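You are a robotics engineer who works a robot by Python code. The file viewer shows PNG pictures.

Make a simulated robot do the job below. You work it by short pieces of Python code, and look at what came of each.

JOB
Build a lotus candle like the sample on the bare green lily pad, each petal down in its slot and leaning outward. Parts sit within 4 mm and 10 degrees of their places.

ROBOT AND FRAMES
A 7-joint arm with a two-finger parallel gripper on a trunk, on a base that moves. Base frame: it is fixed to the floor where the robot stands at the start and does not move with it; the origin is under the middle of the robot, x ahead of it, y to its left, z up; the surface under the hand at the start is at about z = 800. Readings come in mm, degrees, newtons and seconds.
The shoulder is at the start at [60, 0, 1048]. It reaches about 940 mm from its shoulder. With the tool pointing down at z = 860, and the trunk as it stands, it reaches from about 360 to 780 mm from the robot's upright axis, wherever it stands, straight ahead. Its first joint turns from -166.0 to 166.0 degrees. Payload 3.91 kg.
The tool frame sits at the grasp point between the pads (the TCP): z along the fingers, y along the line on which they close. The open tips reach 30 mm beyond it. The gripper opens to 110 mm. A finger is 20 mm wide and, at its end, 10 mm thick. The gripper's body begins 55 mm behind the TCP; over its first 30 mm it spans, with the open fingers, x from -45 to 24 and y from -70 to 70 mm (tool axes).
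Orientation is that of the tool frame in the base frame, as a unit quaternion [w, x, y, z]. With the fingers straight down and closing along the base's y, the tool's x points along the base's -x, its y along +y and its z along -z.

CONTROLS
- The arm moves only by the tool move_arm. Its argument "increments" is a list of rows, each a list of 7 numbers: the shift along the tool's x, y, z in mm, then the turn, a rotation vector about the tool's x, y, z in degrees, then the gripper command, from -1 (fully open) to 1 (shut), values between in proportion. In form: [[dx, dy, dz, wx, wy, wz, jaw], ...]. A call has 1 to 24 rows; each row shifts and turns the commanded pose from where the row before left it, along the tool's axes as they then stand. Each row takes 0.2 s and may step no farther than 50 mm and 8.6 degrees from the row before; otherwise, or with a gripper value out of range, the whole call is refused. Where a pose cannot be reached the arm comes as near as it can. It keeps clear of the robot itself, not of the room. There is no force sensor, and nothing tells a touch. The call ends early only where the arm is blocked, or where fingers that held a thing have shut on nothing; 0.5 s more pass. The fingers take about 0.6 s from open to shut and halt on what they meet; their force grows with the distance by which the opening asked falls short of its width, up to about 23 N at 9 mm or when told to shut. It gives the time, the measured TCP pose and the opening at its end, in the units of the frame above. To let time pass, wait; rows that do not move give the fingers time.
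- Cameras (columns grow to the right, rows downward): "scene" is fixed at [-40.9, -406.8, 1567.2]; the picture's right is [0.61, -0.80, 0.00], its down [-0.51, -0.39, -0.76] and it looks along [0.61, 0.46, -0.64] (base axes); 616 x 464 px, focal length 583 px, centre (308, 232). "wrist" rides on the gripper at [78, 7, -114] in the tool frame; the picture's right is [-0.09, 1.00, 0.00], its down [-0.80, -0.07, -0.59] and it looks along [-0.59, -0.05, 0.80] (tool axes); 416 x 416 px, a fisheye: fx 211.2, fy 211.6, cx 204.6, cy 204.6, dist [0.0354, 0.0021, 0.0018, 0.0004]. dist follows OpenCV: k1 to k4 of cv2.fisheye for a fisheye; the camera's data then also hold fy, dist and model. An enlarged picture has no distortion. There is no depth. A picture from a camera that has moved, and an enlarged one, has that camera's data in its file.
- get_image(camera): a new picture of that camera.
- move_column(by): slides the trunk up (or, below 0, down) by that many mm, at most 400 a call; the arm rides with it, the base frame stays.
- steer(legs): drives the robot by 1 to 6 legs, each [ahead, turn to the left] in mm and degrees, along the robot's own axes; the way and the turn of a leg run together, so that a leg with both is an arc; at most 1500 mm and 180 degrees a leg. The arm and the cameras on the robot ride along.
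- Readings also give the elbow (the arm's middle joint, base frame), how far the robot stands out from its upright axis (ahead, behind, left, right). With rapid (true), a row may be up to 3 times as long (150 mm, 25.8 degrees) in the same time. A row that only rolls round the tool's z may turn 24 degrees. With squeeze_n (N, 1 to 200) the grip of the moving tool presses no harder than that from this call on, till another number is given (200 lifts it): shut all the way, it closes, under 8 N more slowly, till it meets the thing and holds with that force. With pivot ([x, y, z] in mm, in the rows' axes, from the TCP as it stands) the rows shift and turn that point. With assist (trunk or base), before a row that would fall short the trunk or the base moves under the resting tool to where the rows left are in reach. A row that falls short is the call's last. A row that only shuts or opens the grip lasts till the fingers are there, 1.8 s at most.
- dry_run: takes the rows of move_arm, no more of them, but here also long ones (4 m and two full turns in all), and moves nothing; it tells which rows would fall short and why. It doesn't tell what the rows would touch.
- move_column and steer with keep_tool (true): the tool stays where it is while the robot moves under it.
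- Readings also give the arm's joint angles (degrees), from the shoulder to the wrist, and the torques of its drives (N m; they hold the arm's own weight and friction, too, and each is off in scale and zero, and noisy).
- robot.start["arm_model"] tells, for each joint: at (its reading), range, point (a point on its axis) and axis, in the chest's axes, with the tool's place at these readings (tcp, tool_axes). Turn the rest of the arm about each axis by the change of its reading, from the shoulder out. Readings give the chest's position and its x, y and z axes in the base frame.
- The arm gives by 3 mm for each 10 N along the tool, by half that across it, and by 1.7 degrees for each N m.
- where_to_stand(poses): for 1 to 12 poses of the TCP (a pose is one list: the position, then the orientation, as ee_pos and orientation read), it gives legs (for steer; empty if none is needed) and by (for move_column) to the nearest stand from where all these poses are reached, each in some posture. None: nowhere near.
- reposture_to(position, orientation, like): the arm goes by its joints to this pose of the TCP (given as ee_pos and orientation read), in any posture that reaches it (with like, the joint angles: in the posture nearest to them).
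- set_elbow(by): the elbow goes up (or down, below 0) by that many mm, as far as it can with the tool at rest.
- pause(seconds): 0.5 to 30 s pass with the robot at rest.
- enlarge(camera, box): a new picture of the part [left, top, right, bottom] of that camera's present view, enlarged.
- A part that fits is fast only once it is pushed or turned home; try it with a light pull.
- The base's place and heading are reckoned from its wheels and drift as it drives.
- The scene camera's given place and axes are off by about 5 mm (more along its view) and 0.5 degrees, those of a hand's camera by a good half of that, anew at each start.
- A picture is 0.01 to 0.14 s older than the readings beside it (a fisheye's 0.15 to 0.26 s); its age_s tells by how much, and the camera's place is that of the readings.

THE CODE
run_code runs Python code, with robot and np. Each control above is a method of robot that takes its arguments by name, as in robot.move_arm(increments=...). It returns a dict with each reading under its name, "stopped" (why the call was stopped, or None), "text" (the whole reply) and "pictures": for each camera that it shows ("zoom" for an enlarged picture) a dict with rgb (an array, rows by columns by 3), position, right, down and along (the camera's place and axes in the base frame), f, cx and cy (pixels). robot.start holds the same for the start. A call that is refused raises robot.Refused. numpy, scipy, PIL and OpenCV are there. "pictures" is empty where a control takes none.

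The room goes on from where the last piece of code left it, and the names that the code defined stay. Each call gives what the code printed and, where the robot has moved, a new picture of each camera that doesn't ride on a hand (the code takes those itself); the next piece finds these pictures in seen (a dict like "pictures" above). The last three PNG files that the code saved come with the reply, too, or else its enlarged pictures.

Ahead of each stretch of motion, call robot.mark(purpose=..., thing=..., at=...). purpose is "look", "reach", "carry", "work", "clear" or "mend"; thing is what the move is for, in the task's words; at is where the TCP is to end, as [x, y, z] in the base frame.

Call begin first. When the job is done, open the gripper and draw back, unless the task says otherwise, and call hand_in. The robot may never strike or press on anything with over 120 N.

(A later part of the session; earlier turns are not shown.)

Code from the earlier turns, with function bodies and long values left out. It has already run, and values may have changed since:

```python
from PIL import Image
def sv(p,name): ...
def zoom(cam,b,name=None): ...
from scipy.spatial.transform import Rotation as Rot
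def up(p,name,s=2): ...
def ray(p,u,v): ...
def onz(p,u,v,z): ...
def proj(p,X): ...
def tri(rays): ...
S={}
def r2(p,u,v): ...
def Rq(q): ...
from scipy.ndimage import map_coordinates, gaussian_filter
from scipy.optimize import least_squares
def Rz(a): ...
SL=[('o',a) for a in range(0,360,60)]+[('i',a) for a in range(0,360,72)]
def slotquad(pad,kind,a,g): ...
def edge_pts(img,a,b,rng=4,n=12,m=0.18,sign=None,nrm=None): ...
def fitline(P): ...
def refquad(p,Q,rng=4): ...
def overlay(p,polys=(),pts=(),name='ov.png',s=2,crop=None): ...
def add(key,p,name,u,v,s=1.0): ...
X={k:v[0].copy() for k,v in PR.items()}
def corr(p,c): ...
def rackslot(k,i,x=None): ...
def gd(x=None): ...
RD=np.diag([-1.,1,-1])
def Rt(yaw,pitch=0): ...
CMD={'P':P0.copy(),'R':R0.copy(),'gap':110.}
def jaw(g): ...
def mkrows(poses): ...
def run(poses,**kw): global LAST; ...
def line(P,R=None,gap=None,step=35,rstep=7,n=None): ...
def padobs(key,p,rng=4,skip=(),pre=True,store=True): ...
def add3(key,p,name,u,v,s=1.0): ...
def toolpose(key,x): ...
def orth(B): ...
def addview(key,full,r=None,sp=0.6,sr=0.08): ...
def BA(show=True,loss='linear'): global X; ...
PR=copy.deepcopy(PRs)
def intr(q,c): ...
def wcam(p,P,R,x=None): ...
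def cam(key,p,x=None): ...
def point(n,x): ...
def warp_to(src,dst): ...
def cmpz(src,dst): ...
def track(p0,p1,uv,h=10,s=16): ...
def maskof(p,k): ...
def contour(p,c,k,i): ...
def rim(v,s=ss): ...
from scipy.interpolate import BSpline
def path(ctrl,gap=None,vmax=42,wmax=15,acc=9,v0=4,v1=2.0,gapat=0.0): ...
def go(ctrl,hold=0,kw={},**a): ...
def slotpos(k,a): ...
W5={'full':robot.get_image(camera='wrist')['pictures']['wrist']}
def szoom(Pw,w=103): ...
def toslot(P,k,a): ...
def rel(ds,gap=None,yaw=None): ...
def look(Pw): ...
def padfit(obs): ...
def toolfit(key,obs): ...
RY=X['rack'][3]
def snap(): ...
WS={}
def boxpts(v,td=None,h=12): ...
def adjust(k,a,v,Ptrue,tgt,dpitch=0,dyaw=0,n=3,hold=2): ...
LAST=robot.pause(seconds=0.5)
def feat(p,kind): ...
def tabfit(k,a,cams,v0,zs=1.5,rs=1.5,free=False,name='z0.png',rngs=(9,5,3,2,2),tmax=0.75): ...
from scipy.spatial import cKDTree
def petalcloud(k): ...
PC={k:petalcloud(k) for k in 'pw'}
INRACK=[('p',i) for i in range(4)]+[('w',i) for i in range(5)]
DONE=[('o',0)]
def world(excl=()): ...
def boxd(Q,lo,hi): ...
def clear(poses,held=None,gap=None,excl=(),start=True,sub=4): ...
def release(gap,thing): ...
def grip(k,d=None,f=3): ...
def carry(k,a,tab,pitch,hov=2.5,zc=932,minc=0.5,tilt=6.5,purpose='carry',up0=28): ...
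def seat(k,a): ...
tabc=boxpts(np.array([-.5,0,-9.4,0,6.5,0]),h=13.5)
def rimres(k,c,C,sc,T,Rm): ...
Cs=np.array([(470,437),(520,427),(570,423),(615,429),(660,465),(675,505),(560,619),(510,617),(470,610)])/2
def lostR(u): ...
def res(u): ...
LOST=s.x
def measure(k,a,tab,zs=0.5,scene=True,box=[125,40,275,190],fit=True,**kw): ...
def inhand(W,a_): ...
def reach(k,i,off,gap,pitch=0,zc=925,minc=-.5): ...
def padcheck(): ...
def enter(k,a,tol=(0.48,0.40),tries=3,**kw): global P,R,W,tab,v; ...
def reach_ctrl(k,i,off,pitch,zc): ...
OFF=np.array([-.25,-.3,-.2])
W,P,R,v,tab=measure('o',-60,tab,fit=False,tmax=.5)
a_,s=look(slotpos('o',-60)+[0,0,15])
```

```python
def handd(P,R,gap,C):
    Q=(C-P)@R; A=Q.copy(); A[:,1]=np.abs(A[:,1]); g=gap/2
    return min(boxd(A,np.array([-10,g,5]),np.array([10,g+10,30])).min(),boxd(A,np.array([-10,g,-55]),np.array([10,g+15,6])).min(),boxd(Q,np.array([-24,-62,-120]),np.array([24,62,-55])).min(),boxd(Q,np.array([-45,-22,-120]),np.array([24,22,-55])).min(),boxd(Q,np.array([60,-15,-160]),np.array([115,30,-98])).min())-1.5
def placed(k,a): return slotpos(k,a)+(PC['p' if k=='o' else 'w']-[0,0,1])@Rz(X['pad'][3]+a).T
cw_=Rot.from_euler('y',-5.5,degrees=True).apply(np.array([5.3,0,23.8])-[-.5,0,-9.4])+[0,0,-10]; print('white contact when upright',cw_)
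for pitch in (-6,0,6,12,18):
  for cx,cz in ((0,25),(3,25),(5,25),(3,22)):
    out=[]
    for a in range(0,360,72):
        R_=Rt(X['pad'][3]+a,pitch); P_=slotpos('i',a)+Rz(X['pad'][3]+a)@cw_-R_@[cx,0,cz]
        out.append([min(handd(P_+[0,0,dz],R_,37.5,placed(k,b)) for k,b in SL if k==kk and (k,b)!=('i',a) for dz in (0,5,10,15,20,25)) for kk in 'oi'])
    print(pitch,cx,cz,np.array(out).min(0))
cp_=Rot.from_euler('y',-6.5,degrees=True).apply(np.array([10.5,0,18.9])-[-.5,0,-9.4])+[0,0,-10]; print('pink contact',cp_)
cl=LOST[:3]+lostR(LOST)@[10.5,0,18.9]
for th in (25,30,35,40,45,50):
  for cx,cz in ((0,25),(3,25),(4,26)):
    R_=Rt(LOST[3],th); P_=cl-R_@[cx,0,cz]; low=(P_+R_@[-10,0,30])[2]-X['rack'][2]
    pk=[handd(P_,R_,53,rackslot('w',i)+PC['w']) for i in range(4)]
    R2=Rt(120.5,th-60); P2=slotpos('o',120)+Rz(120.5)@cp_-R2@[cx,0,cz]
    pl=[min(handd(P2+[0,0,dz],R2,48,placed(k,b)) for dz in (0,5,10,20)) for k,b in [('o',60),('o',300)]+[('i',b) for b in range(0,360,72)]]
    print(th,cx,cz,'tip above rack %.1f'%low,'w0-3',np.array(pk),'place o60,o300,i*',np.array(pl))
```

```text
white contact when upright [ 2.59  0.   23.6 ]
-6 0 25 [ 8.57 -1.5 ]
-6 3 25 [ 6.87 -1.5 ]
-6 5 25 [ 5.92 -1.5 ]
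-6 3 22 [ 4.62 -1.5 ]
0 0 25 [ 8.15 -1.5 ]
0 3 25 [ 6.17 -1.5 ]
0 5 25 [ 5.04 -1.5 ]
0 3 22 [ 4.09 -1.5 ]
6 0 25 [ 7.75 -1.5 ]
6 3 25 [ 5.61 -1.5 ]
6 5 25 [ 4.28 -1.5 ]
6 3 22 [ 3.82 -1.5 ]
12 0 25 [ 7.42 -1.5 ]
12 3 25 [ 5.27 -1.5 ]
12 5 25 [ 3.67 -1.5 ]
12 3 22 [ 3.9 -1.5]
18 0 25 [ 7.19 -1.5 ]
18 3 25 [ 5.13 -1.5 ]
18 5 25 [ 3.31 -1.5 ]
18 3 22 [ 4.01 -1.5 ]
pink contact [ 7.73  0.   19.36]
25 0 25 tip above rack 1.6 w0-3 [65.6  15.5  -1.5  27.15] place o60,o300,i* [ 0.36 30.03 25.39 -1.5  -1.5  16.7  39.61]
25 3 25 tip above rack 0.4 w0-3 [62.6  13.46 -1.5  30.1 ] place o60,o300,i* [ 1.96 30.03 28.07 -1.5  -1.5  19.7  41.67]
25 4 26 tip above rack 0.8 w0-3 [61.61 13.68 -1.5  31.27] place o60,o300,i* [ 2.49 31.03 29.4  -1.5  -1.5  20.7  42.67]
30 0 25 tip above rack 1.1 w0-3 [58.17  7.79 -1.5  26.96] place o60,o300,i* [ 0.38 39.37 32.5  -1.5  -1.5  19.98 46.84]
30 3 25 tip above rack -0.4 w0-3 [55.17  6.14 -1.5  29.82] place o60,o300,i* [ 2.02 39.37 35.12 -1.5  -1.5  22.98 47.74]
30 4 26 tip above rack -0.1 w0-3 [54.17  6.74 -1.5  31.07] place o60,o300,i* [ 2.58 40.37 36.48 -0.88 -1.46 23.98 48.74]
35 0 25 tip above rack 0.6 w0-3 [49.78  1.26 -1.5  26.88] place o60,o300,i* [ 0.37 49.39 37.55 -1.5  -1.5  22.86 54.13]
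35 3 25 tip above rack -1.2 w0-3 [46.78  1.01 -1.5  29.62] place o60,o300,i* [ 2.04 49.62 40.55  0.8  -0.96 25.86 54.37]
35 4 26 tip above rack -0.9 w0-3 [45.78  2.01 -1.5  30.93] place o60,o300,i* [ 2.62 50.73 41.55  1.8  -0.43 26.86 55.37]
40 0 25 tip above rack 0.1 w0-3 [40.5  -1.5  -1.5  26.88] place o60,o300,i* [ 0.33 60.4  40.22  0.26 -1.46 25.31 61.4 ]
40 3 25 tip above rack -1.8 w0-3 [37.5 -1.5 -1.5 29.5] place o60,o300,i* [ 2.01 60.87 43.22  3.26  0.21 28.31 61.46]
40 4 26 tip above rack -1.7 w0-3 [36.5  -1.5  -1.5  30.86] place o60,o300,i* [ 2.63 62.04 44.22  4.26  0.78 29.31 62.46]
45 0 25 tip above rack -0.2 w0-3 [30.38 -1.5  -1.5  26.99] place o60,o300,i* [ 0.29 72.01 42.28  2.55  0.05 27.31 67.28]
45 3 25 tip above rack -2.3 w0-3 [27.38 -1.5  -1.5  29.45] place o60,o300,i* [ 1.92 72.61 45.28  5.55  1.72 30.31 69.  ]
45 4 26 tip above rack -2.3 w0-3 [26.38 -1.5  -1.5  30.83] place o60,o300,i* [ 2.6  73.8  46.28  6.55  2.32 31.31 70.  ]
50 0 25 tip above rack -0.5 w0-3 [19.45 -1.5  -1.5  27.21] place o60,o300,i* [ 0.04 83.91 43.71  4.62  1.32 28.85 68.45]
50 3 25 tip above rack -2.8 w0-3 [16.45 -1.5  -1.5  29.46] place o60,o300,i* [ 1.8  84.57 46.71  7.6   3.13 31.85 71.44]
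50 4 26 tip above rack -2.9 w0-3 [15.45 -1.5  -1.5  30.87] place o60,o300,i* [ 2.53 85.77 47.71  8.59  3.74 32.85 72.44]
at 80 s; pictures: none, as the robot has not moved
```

```python
c=cam('W5',W5['pad']); img=gaussian_filter(c['rgb'][:,:,1].astype(float),.5); pad0=np.array([481.57,-65.59,823.4]); ang=np.arange(0,360,2.); rr=np.arange(15,17.2,.02); rad=[]
for a in ang:
    U=proj(c,pad0+rr[:,None]*(Rz(a+.45)@[1,0,0])); g_=np.gradient(map_coordinates(img,[U[:,1]-.5,U[:,0]-.5],order=3,prefilter=False)); rad.append(rr[g_.argmax()])
rad=np.array(rad); Fq=np.fft.rfft(rad)/len(rad); n_=np.abs(Fq[5:]).argmax()+5; print(rad.mean(),rad.min(),rad.max(),n_,np.degrees(np.angle(Fq[n_]))/n_,np.abs(Fq[1:3])*2)
ph=-np.degrees(np.angle(Fq[n_]))/n_; Rv=rad.mean()/(1-(np.pi/n_)**2/3); HOLE=np.array([Rz(ph+360/n_*i)@[Rv,0,0] for i in range(n_)]); print(Rv,Rv*np.cos(np.pi/n_))
def padpolys(hole=True): return [slotquad(X['pad'],k,a,gd()) for k,a in SL if (k,a) not in DONE]+([X['pad'][:3]+HOLE@Rz(X['pad'][3]).T] if hole else [])
def padedges(c,img,rng,hole=True):
    E=[]; H,Wd=img.shape; rgb=c['rgb'].astype(float)
    for Q in padpolys(hole):
        U=proj(c,Q)
        for i in range(len(Q)):
            j=(i+1)%len(Q); A,B=U[i],U[j]
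            if min(*A,*B)<8 or max(A[0],B[0])>Wd-8 or max(A[1],B[1])>H-8: continue
            d=(B-A)/np.linalg.norm(B-A); N=np.array([d[1],-d[0]]); N*=np.sign(N@(A-U.mean(0)))
            for q in edge_pts(img,A,B,rng,n=max(2,int(np.linalg.norm(B-A)/5)),m=.22,sign=1,nrm=N):
                px=lambda p:rgb[int(np.clip(p[1],0,H-1)),int(np.clip(p[0],0,Wd-1))]
                o,n=px(q[:2]+N*3),px(q[:2]-N*2.5)
                if q[2]>4 and o[1]>1.15*o[0] and o[1]>1.15*o[2] and n[1]>=n[0]*1.08-1 and n[1]>=n[2]*1.08-1 and n[1]<.8*o[1]: E.append((Q[i],Q[j],q[:2]))
    return E
def edgeres(c,E,f=lambda p:p):
    A=proj(c,f(np.array([e[0] for e in E]))); B=proj(c,f(np.array([e[1] for e in E]))); q=np.array([e[2] for e in E]); d=B-A
    return ((q-A)*np.stack([d[:,1],-d[:,0]],1)).sum(1)/np.linalg.norm(d,axis=1)
def toolfit2(key,pics,rngs=(8,4,2),name=None):
    imgs=[gaussian_filter(p['rgb'][:,:,1].astype(float),.5) for p in pics]; sg=PR['v'+key][1]; X['v'+key]=np.zeros(6)
    for rng in rngs:
        Es=[padedges(cam(key,p),im,rng) for p,im in zip(pics,imgs)]
        def res(u):
            x=dict(X); x['v'+key]=u*sg
            o=np.concatenate([edgeres(cam(key,p,x),E) for p,E in zip(pics,Es) if E])/.6
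            return np.r_[o/(1+(o/2)**2)**(.3 if rng>4 else .4),u]
        s=least_squares(res,X['v'+key]/sg); X['v'+key]=s.x*sg
    if name: overlay(pics[0],[proj(cam(key,pics[0]),Q) for Q in padpolys()],[e[2] for e in Es[0]],name=name)
    P,R,_=toolpose(key,X); print(key,[len(E) for E in Es],'rms %.2f'%(.6*np.sqrt((s.fun**2).mean())),'v',X['v'+key],'tool',P,'-cmd',P-CMD['P'],np.degrees(Rot.from_matrix(R@CMD['R'].T).as_rotvec())); return P,R
print(toolpose('W36',X)[0]); toolfit2('W36',[WS['W36']['pad'],WS['W36']['a']],name='z0.png')
# general path with roll about the tool's own axis
CMD['roll']=0.
def Rt(yaw,pitch=0,roll=0): return Rz(yaw)@Rot.from_euler('y',pitch,degrees=True).as_matrix()@Rz(roll)@RD
def here(): return np.array([*CMD['P'],CMD['yaw'],CMD['pitch'],CMD['roll']])
def path(ctrl,gap=None,vmax=42,wmax=15,acc=8,v0=4,v1=1.5,gapat=0.0):
    C=np.array([here()]+[list(c) for c in ctrl],float)
    k=min(2,len(C)-1); kn=np.r_[[0]*k,np.linspace(0,1,len(C)-k+1),[1]*k]
    D=BSpline(kn,C,k)(np.linspace(0,1,2000)); d=np.diff(D,axis=0)
    Rs=Rot.from_euler('ZYZ',D[:,3:],degrees=True); dw=np.degrees((Rs[:-1].inv()*Rs[1:]).magnitude())
    ds=np.maximum(np.linalg.norm(d[:,:3],axis=1),dw*vmax/wmax)+1e-9
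    s=np.r_[0,np.cumsum(ds)]; sm=(s[1:]+s[:-1])/2
    v=np.minimum(vmax,np.minimum(np.sqrt(v0**2+2*acc*sm),np.minimum(np.sqrt(v1**2+2*acc*(s[-1]-sm)),v1+0.9*(s[-1]-sm))))
    t=np.r_[0,np.cumsum(ds/v)]; n=int(np.ceil(t[-1]))
    Q=np.stack([np.interp(np.arange(1,n+1)/n*t[-1],t,D[:,j]) for j in range(6)],1)
    g0=CMD['gap']; gap=g0 if gap is None else gap
    return [(q[:3],Rt(*q[3:]),gap if (i+1)/n>gapat else g0) for i,q in enumerate(Q)],C[-1]
def go(ctrl,hold=0,kw={},**a):
    poses,e=path(ctrl,**a); poses+=poses[-1:]*hold
    rows=np.array(mkrows(poses)); kw=dict(kw)
    t=robot.dry_run(increments=rows[:24].tolist())['text']; assert t.startswith('every row'),t
    if np.linalg.norm(rows[:,3:6],axis=1).max()>8.55: kw['rapid']=True
    print(len(poses),'rows',kw)
    r=run(poses,**kw); CMD['yaw'],CMD['pitch'],CMD['roll']=e[3:]; assert not r['stopped']; return r
def clear(poses,held=None,gap=None,excl=(),sub=4):
    D=world(excl); best={}
    ps=[(CMD['P'],CMD['R'],poses[0][2])]+list(poses); T=cKDTree(held) if held is not None else None
    for (P0_,R0_,g0),(P1_,R1_,g1) in zip(ps[:-1],ps[1:]):
        w=Rot.from_matrix(R0_.T@R1_).as_rotvec()
        for t in np.arange(1,sub+1)/sub:
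            P=P0_+(P1_-P0_)*t+OFF; R=R0_@Rot.from_rotvec(w*t).as_matrix()
            for n,C in D.items():
                if np.linalg.norm(C[0]-P)>220: continue
                d=handd(P,R,gap or g1,C)
                if T is not None: d=min(d,T.query((C-P)@R,distance_upper_bound=30)[0].min()-3)
                best[n]=min(best.get(n,99),d)
    o=sorted(best.items(),key=lambda x:x[1])[:6]; print('clearance',[(n,round(float(d),1)) for n,d in o]); return o[0][1] if o else 99
def hop(e,zc,d0,d1,l0=22,l1=22):
    """control points: leave along d0, cross at height zc, arrive along -d1"""
    h=here(); e=np.array(e,float); d0=np.r_[d0,0,0,0]; d1=np.r_[d1,0,0,0]
    A=h+d0*(zc-h[2])/d0[2]; B=e+d1*(zc-e[2])/d1[2]; M=(A+B)/2; M[2]+=3
    return [h+d0*l0,A,M,B,e+d1*l1,e]
UP=np.array([0,0,1.]); LEAN=22.
def wgrasp(i,roll):
    R_=Rt(RY,LEAN,roll); g=rackslot('w',i)+Rz(RY)@np.array([8.3,0,25.5])-R_@[0,0,30]-OFF+[0,0,.8]
    return np.r_[g,RY,LEAN,roll],-R_[:,2]
CMD['gap']=49
for roll in (-90,90):
    e,d1=wgrasp(2,roll); ps,_=path(hop(e,925,UP,d1),gap=17,gapat=.45); clear(ps); print(len(ps),robot.dry_run(increments=mkrows(ps))['text'])
CMD['gap']=0
```

```text
15.70844444444443 15.299999999999994 15.999999999999979 16 -0.18040943439880808 [0.04 0.07]
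15.912942421735895 15.607179695142701
[ 511.33 -114.66  872.09]
W36 [208, 39] rms 0.30 v [-0.16  0.42  0.47 -0.05 -0.01  0.03] tool [ 511.33 -114.62  872.21] -cmd [0.51 0.41 9.87] [-0.2   0.26  0.02]
clearance [(('o', 300), 0.7), (('o', 240), 2.7), (('o', 0), 3.1), (('w', 2), 4.9), (('sample', 180), 7.3), ('lost', 9.8)]
12 every row is in reach
clearance [(('o', 300), 0.7), (('o', 240), 2.7), (('o', 0), 3.1), (('w', 2), 4.9), (('sample', 180), 7.3), ('lost', 9.8)]
18 every row is in reach
at 80 s; pictures: scene, z0.png
```

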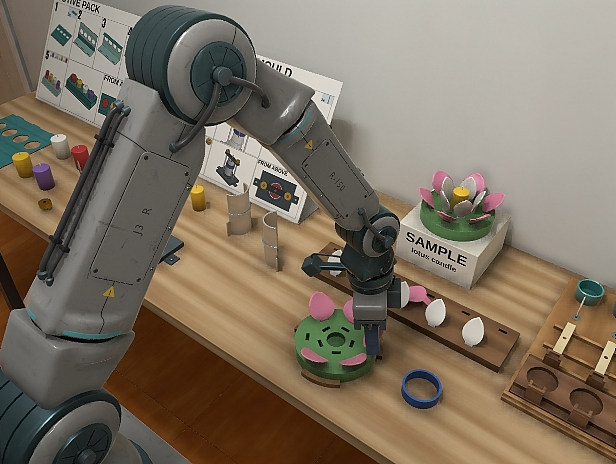

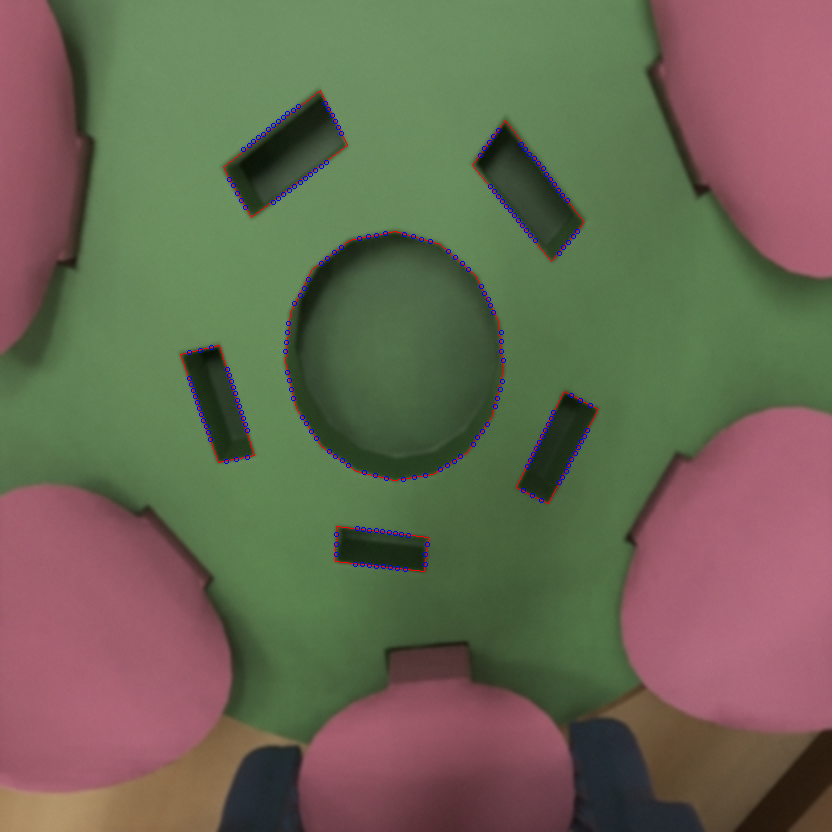

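```python
release(49,'pink petal')
e,d1=wgrasp(2,90)
robot.mark(purpose='reach',thing='white petal',at=e[:3].tolist())
go(hop(e,922,UP,d1),gap=17,gapat=.45,hold=1)
W=snap(); up(W['a'],'z0.png',2); up(szoom(rackslot('w',2)+[15,0,25]),'z1.png'); q=padcheck(); up(q,'z2.png',1)
```

```text
pos [510.3, -116.5, 861.4] err [-0.52 -1.47 -0.94] rot err [ 0.03  0.01 -0.07] gap 50.0 j [-0.2, 33.8, -15.5, 116.3, 8.5, 26.7, 39.7] chest [-0.1, -0.7, 1048.8]
19 rows {'rapid': True}
pos [632.8, -104.8, 868.0] err [ 0.67 -0.75 -1.49] rot err [0.04 0.25 0.18] gap 16.9 j [18.7, 59.9, 19.0, 64.1, -18.9, 81.2, -89.4] chest [0.1, -0.8, 1048.8]
W37 ee [632.8, -104.8, 868.0] fromcam [ 633.01 -105.35  867.01] cmd [ 632.13 -104.05  869.49]
S shift [0 0] n 6
pad now (array([481.55, -65.48,   0.53]), np.float64(0.23107974359319206)) [481.55 -65.5  823.4    0.52]
at 85 s; pictures: scene, z0.png, z1.png, z2.png
```

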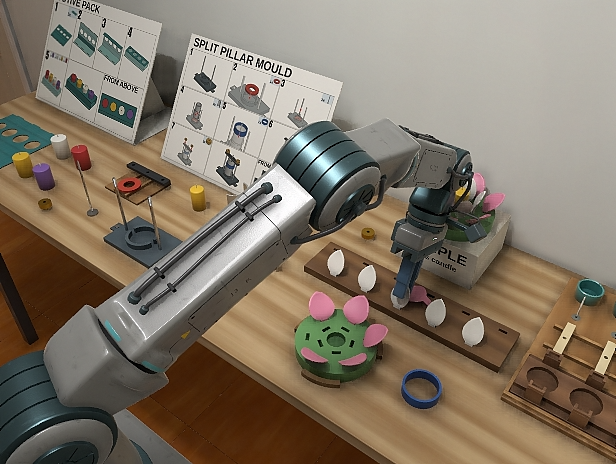

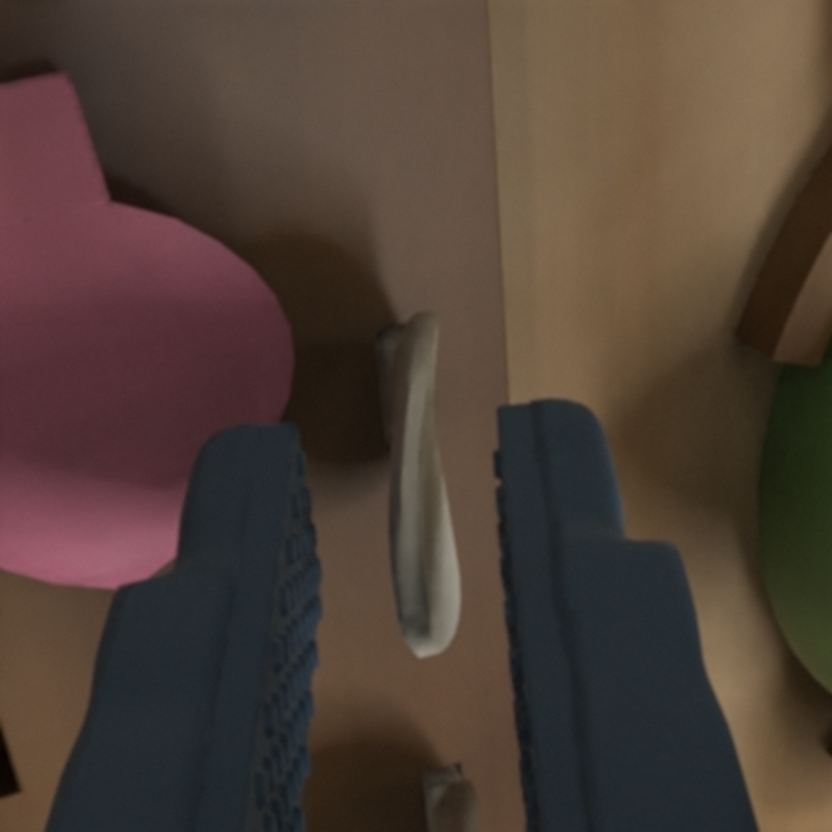

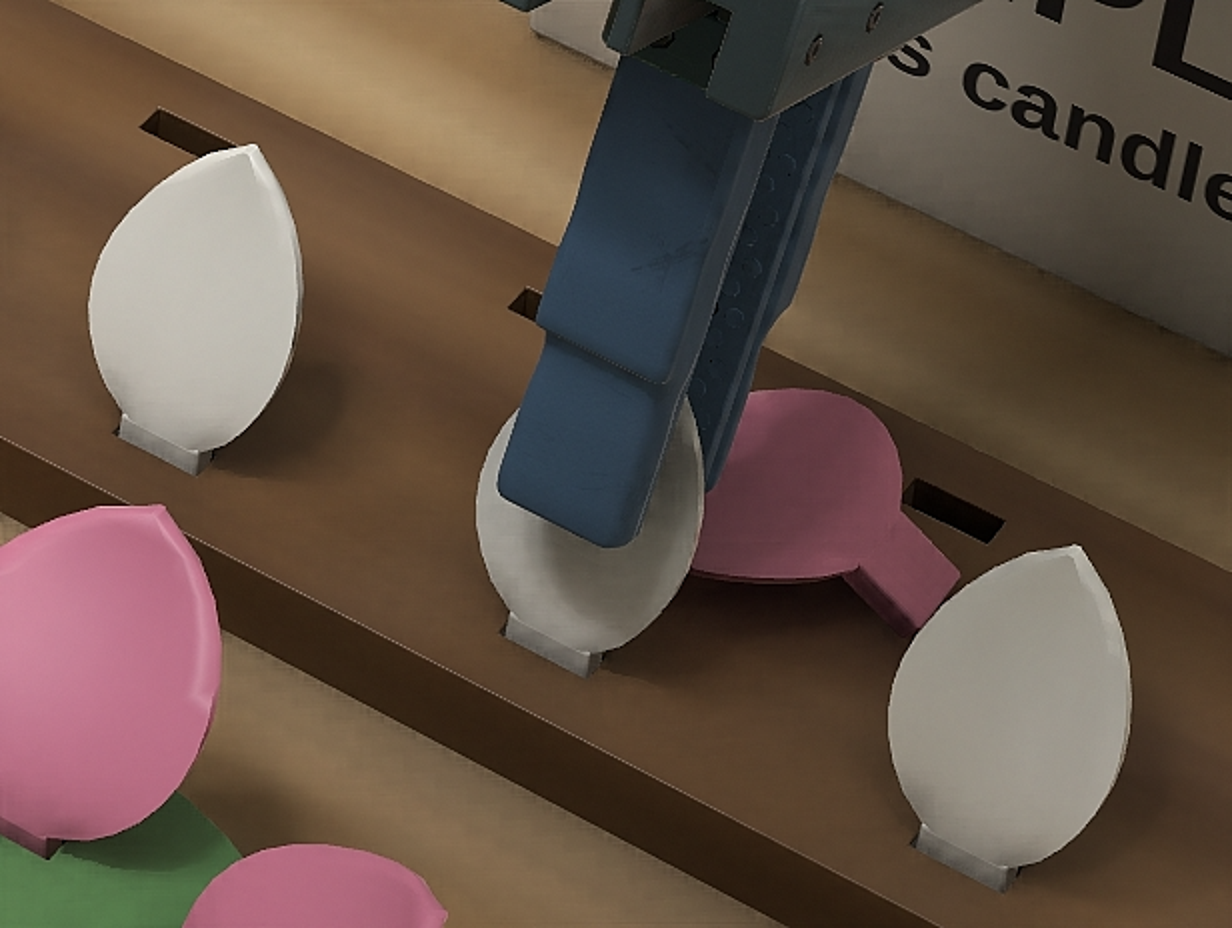

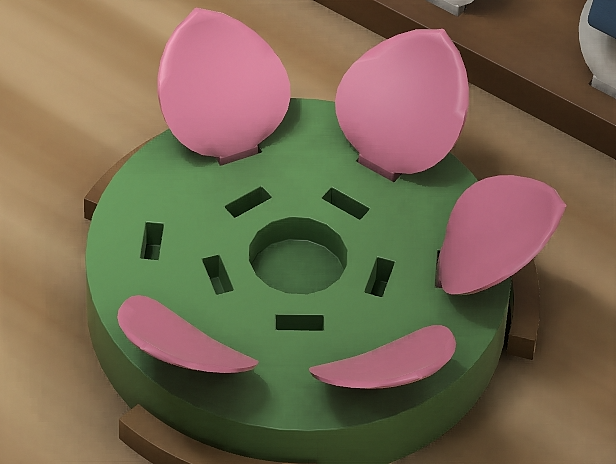

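```python
ct=wcam(W['a'],np.zeros(3),np.eye(3))
for u,v_,z in ((418,645,5),(425,320,30),(390,520,15),(461,590,28),(378,335,57)): print(onz(ct,u/2,v_/2,z))
Wref=W
dy=(onz(ct,418/2,645/2,5)[1]+onz(ct,425/2,320/2,30)[1]-1)/2; print(dy)
Pn=CMD['P']+CMD['R']@[0,dy*.8,0]
run([(Pn,CMD['R'],17),(Pn,CMD['R'],0)],squeeze_n=6)
Wg=snap(); up(Wg['a'],'z0.png',2); up(szoom(rackslot('w',2)+[15,0,25]),'z1.png')
```

```text
[-1.78  1.16  5.  ]
[19.43  3.88 30.  ]
[ 5.98 -0.77 15.  ]
[-10.99   5.18  28.  ]
[ 6.81 -2.52 57.  ]
2.023751076987519
pos [630.5, -105.1, 868.6] err [-0.13 -1.04 -1.5 ] rot err [-0.04  0.33  0.19] gap 4.3 j [18.8, 59.6, 19.0, 64.6, -18.9, 81.1, -89.3] chest [-0.2, -0.7, 1048.9]
W38 ee [630.5, -105.1, 868.6] fromcam [ 631.7  -104.54  867.87] cmd [ 630.63 -104.06  870.1 ]
at 86 s; pictures: scene, z0.png, z1.png
```

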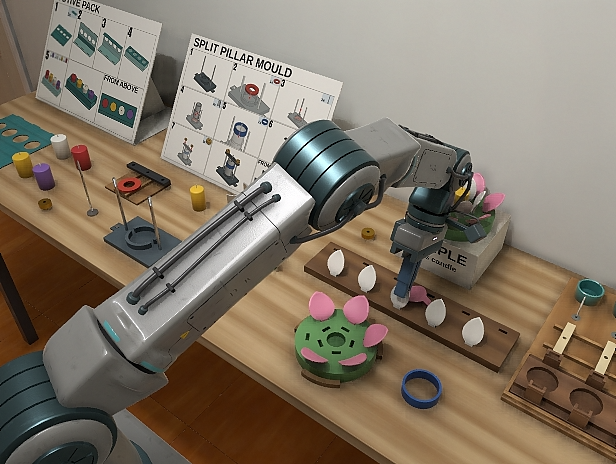

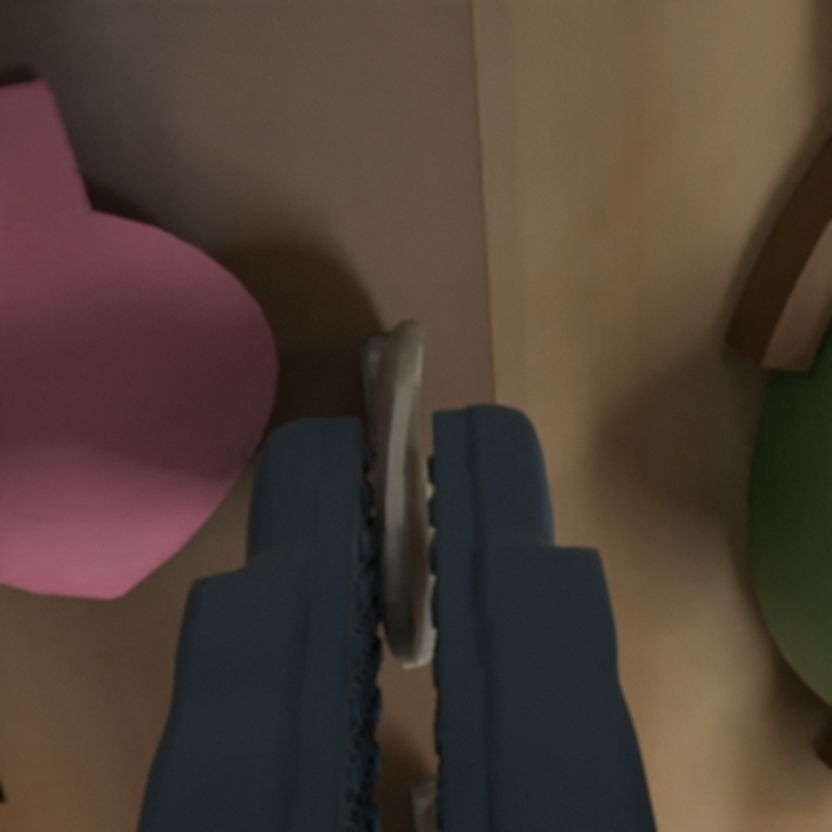

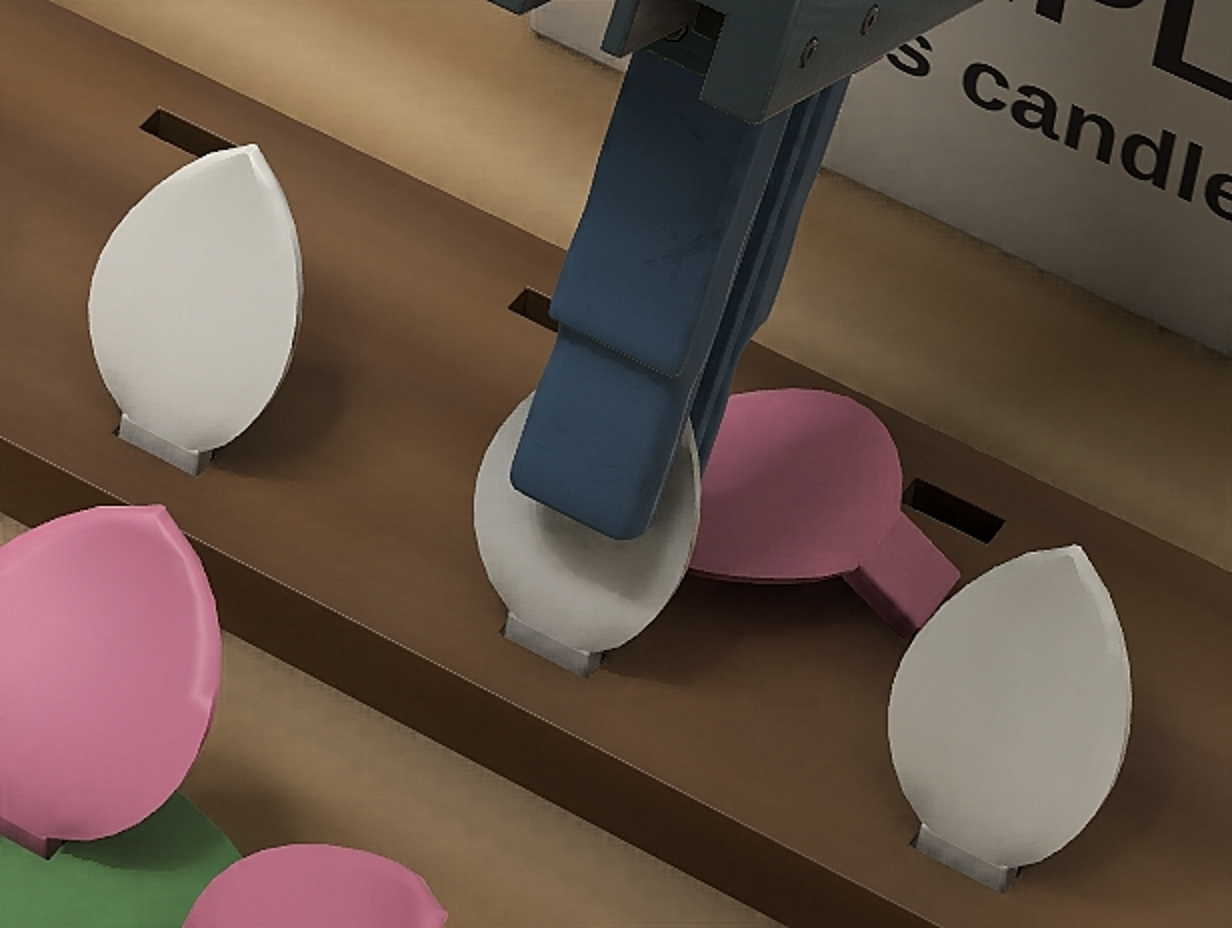

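```python
def wtab(i):
    P_,R_,_=toolpose(Wg['key'],X); P_=(P_+CMD['P']+[0,-.3,-1])/2
    return R_.T@(rackslot('w',i)+[-.4,0,-9.5]-P_)
def carry2(k,a,tab,pitch,hov=2.5,zc=945,minc=.5,purpose='carry',thing='white petal',l0=26,l1=22,hold=3):
    yaw=X['pad'][3]+a; R_=Rt(yaw,pitch,CMD['roll']); e=slotpos(k,a)+[0,0,hov]-R_@tab-OFF
    c=hop(np.r_[e,yaw,pitch,CMD['roll']],zc,UP,UP,l0,l1); kw=dict(v0=2,v1=1.2)
    held=(PC['p' if k=='o' else 'w']-[-.5,0,-9.4])@Rt(0,pitch+6,CMD['roll'])+tab
    assert clear(path(c,**kw)[0],held=held,gap=LAST['finger_gap'])>minc
    robot.mark(purpose=purpose,thing=thing,at=(e-[0,0,hov+10]).tolist())
    return go(c,hold=hold,**kw)
def measure(k,a,tab,zs=0.5,scene=True,box=[115,70,295,250],fit=True,rngs=(5,3,2,2),**kw):
    W=snap(); W['pad']=zoom('wrist',box)
    P,R=toolfit2(W['key'],[W['pad'],W['a']])
    W['s']=szoom(slotpos(k,a)+[0,0,15]); v=np.r_[toslot(P+R@tab,k,a),0,0,0]; print('predicted',v[:3])
    v2=tabfit(k,a,[cam(W['key'],W['a'])]+([cam('S',W['s'])] if scene else []),v,zs=zs,rngs=rngs,**kw)
    if fit: v=v2; tab=R.T@(slotpos(k,a)+Rz(X['pad'][3]+a)@v[:3]-P); print('tab in tool',tab)
    im=Image.new('RGB',(616+416,464)); im.paste(Image.fromarray(W['s']['rgb']),(0,0)); im.paste(Image.fromarray(W['a']['rgb']),(616,0)); im.save('z1.png')
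    return W,P,R,v,tab
def adjust(k,a,v,Ptrue,tgt,dpitch=0,dyaw=0,n=3,hold=2):
    O=slotpos(k,a); M=Rz(X['pad'][3]+a); arm=Ptrue-(O+M@v[:3]); poses=[]
    for t in np.arange(1,n+1)/n:
        R=Rt(CMD['yaw']+dyaw*t,CMD['pitch']+dpitch*t,CMD['roll']); D=R@CMD['R'].T
        poses.append((CMD['P']+M@(np.array(tgt)-v[:3])*t+D@arm-arm,R,CMD['gap']))
    r=run(poses+poses[-1:]*hold); CMD['yaw']+=dyaw; CMD['pitch']+=dpitch; return r
tab=wtab(2); print(tab); INRACK.remove(('w',2))
carry2('i',0,tab,17.5,hov=3.5)
W,P,R,v,tab=measure('i',0,tab,zs=1,rngs=(9,5,3,2,2))
```

```text
[-0.25 -6.49 65.45]
clearance [(('sample', 180), 9.4), ('lost', 11.3), (('o', 0), 14.8), (('o', 300), 24.9), (('o', 60), 24.9), (('w', 3), 40.3)]
15 rows {}
pos [523.2, -65.6, 892.4] err [ 0.91 -0.52  0.93] rot err [0.11 0.4  0.2 ] gap 4.6 j [22.2, 40.4, 20.9, 99.2, -16.8, 61.6, -84.1] chest [-0.1, -0.7, 1048.8]
W39 ee [523.2, -65.6, 892.4] fromcam [521.75 -64.74 890.52] cmd [522.29 -65.08 891.47]
W39 [86, 170] rms 0.27 v [ 0.74  0.28 -0.15 -0.04 -0.02 -0.01] tool [523.22 -64.89 891.31] -cmd [ 0.93  0.19 -0.16] [0.08 0.36 0.21]
predicted [0.77 0.52 3.63]
tab in slot frame [ 0.43  0.76  4.09 -0.85 -0.47 -0.65  4.6  13.9 ] rms px 0.22 [17, 33]
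tab in tool [-0.49 -6.02 65.11]
at 89 s; pictures: scene, z0.png, z1.png
```

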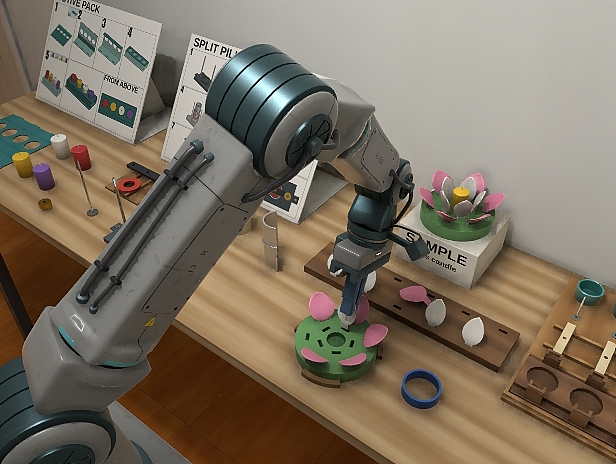

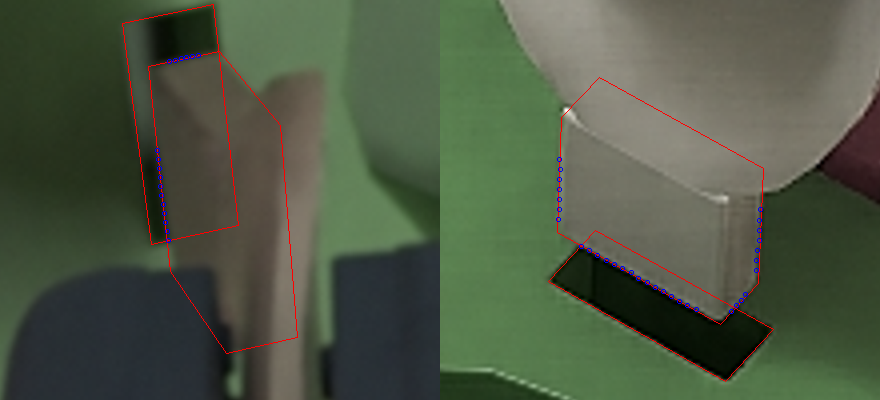

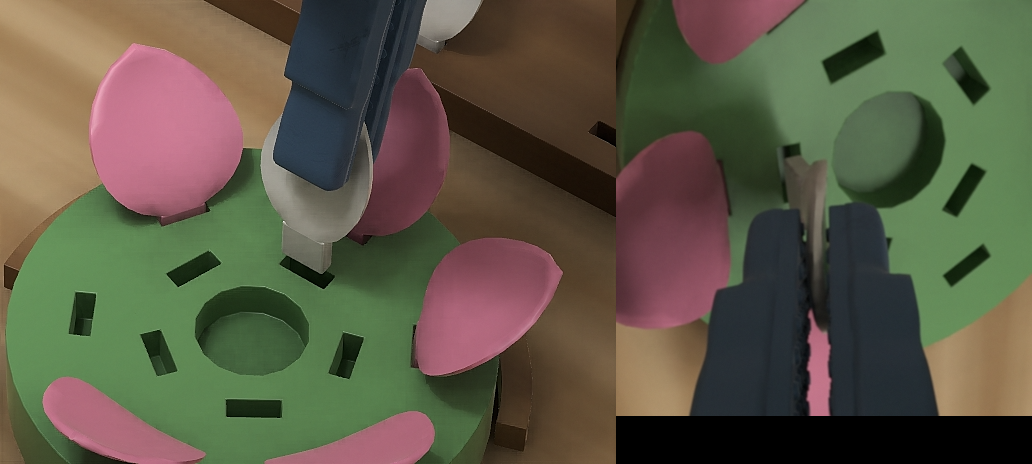

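```python
def enter2(k,a,tol=(0.5,0.42),tries=2,fit=False,**kw):
    global W,P,R,v,tab
    ok=lambda: v[2]<1.8 and abs(v[0])<tol[0] and abs(v[1])<tol[1]
    for it in range(tries):
        if ok(): break
        z=0.9 if v[2]>1.5 else float(np.clip(v[2]-.3,0.4,0.7))
        adjust(k,a,v,P,[*np.clip(v[:2]*.35,-.3,.3),z],n=2 if np.abs(v[:2]).max()>1 or v[2]>3 else 1,hold=2)
        W,P,R,v,tab=measure(k,a,tab,fit=fit,**kw)
    if not ok(): print('not centred'); return False
    return dip(k,a)
def dip(k,a,g=.4):
    d=-v[:2]*g; z=v[2]
    run(rel([[*d,-min(1.2,z+.3)],[*d,-z-2.3],[*d,-z-2.3]]))
    W2_=snap(); W2_['pad']=zoom('wrist',[115,70,295,250]); P2,R2=toolfit2(W2_['key'],[W2_['pad'],W2_['a']]); q=toslot(P2+R2@tab,k,a); print('tab now',q)
    look(slotpos(k,a)+[0,0,15])
    uv0=np.array([203.,300]) if k=='i' else UVP; uv,c=track(W['a'],W2_['a'],uv0,h=8 if k=='i' else 30,s=8)
    if k=='i':
        A=W['a']['rgb'][300:345,197:212].astype(float).mean((1,2)); B=W2_['a']['rgb'][300:345,197:212].astype(float).mean((1,2))
        sh=max(range(-7,8),key=lambda s:np.corrcoef(np.diff(A[8:-8]),np.diff(B[8+s:len(B)-8+s]))[0,1]); print('blade tip shift px',sh); return q[2]<-1.3 and abs(sh)<=1
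    print('moved in hand',uv-uv0,c); return q[2]<-1.3 and np.linalg.norm(uv-uv0)<2
print(enter2('i',0))
```

```text
pos [522.8, -66.8, 887.7] err [ 0.79 -1.22 -0.58] rot err [0.11 0.4  0.2 ] gap 4.6 j [22.2, 40.7, 20.8, 99.4, -17.0, 61.1, -84.0] chest [-0.2, -0.7, 1048.8]
W40 ee [522.8, -66.8, 887.7] fromcam [523.47 -63.97 887.49] cmd [522.01 -65.58 888.28]
W40 [86, 172] rms 0.26 v [-0.46  0.05 -0.22 -0.04 -0.01  0.01] tool [522.68 -65.34 887.38] -cmd [ 0.67  0.24 -0.9 ] [0.06 0.38 0.21]
predicted [-0.13  0.3   0.17]
tab in slot frame [-0.12  0.33  0.1  -0.37 -0.53 -0.35  4.6  13.9 ] rms px 0.19 [20, 33]
pos [522.0, -66.6, 885.2] err [-0.07 -0.9  -0.61] rot err [0.11 0.4  0.2 ] gap 4.6 j [22.3, 41.0, 20.7, 99.5, -17.1, 60.7, -84.0] chest [-0.0, -0.7, 1048.8]
W41 ee [522.0, -66.6, 885.2] fromcam [522.55 -66.88 884.87] cmd [522.07 -65.7  885.81]
W41 [84, 163] rms 0.27 v [0.41 0.5  1.06 0.03 0.02 0.01] tool [522.69 -66.24 886.09] -cmd [ 0.62 -0.54  0.28] [0.12 0.39 0.18]
tab now [-0.13 -0.53 -1.12]
blade tip shift px 0
False
at 91 s; pictures: scene, z1.png, z0.png
```

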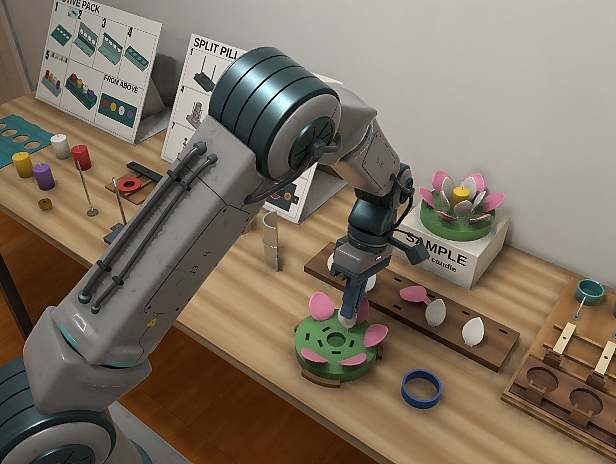

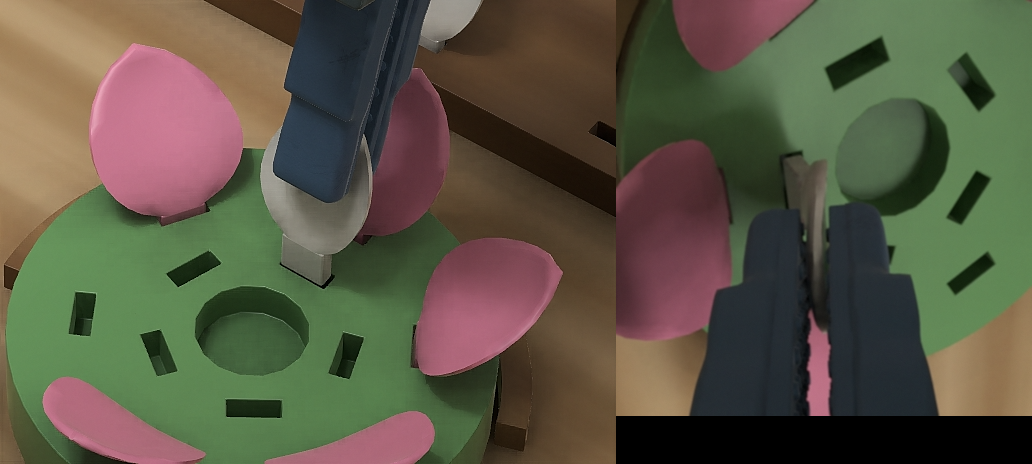

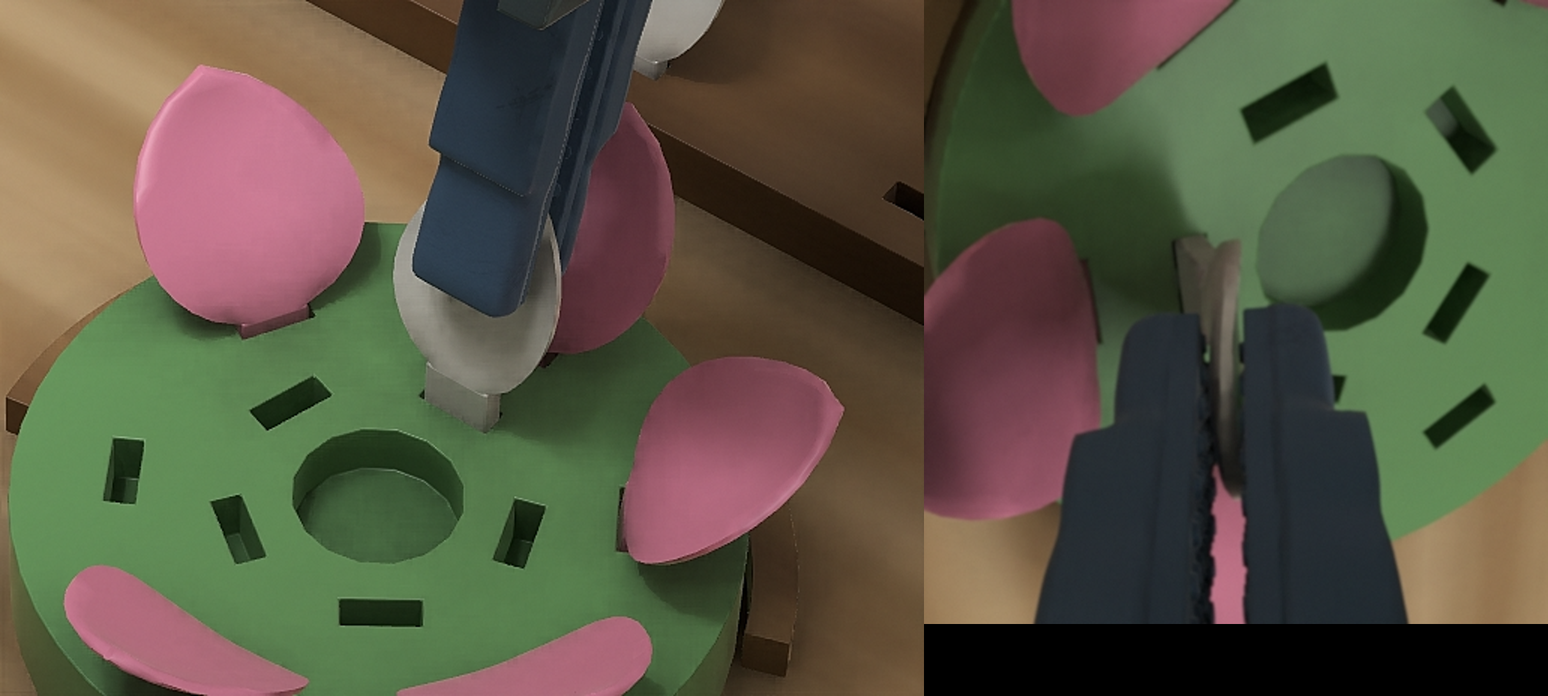

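```python
def seat(k,a,d=7.8):
    run(rel([[0,0,-d*f] for f in (.25,.55,.8,.94,1)]))
    look(slotpos(k,a)+[0,0,15]); DONE.append((k,a%360))
seat('i',0,8.2)
S['lost2']=szoom(LOST[:3]+[0,20,0]); cs=cam('S',S['lost2'])
overlay(cs,[rimres('p',cs,Cs,3.3,LOST[:3],lostR(LOST))[1]],proj(cs,tabc@lostR(LOST).T+LOST[:3]),name='z1.png')
```

```text
pos [521.4, -66.6, 877.6] err [-0.67 -0.9  -0.01] rot err [0.11 0.4  0.2 ] gap 4.6 j [22.1, 41.7, 20.5, 99.6, -17.4, 60.0, -83.8] chest [-0.2, -0.6, 1048.8]
at 92 s; pictures: scene, z0.png, z1.png
```

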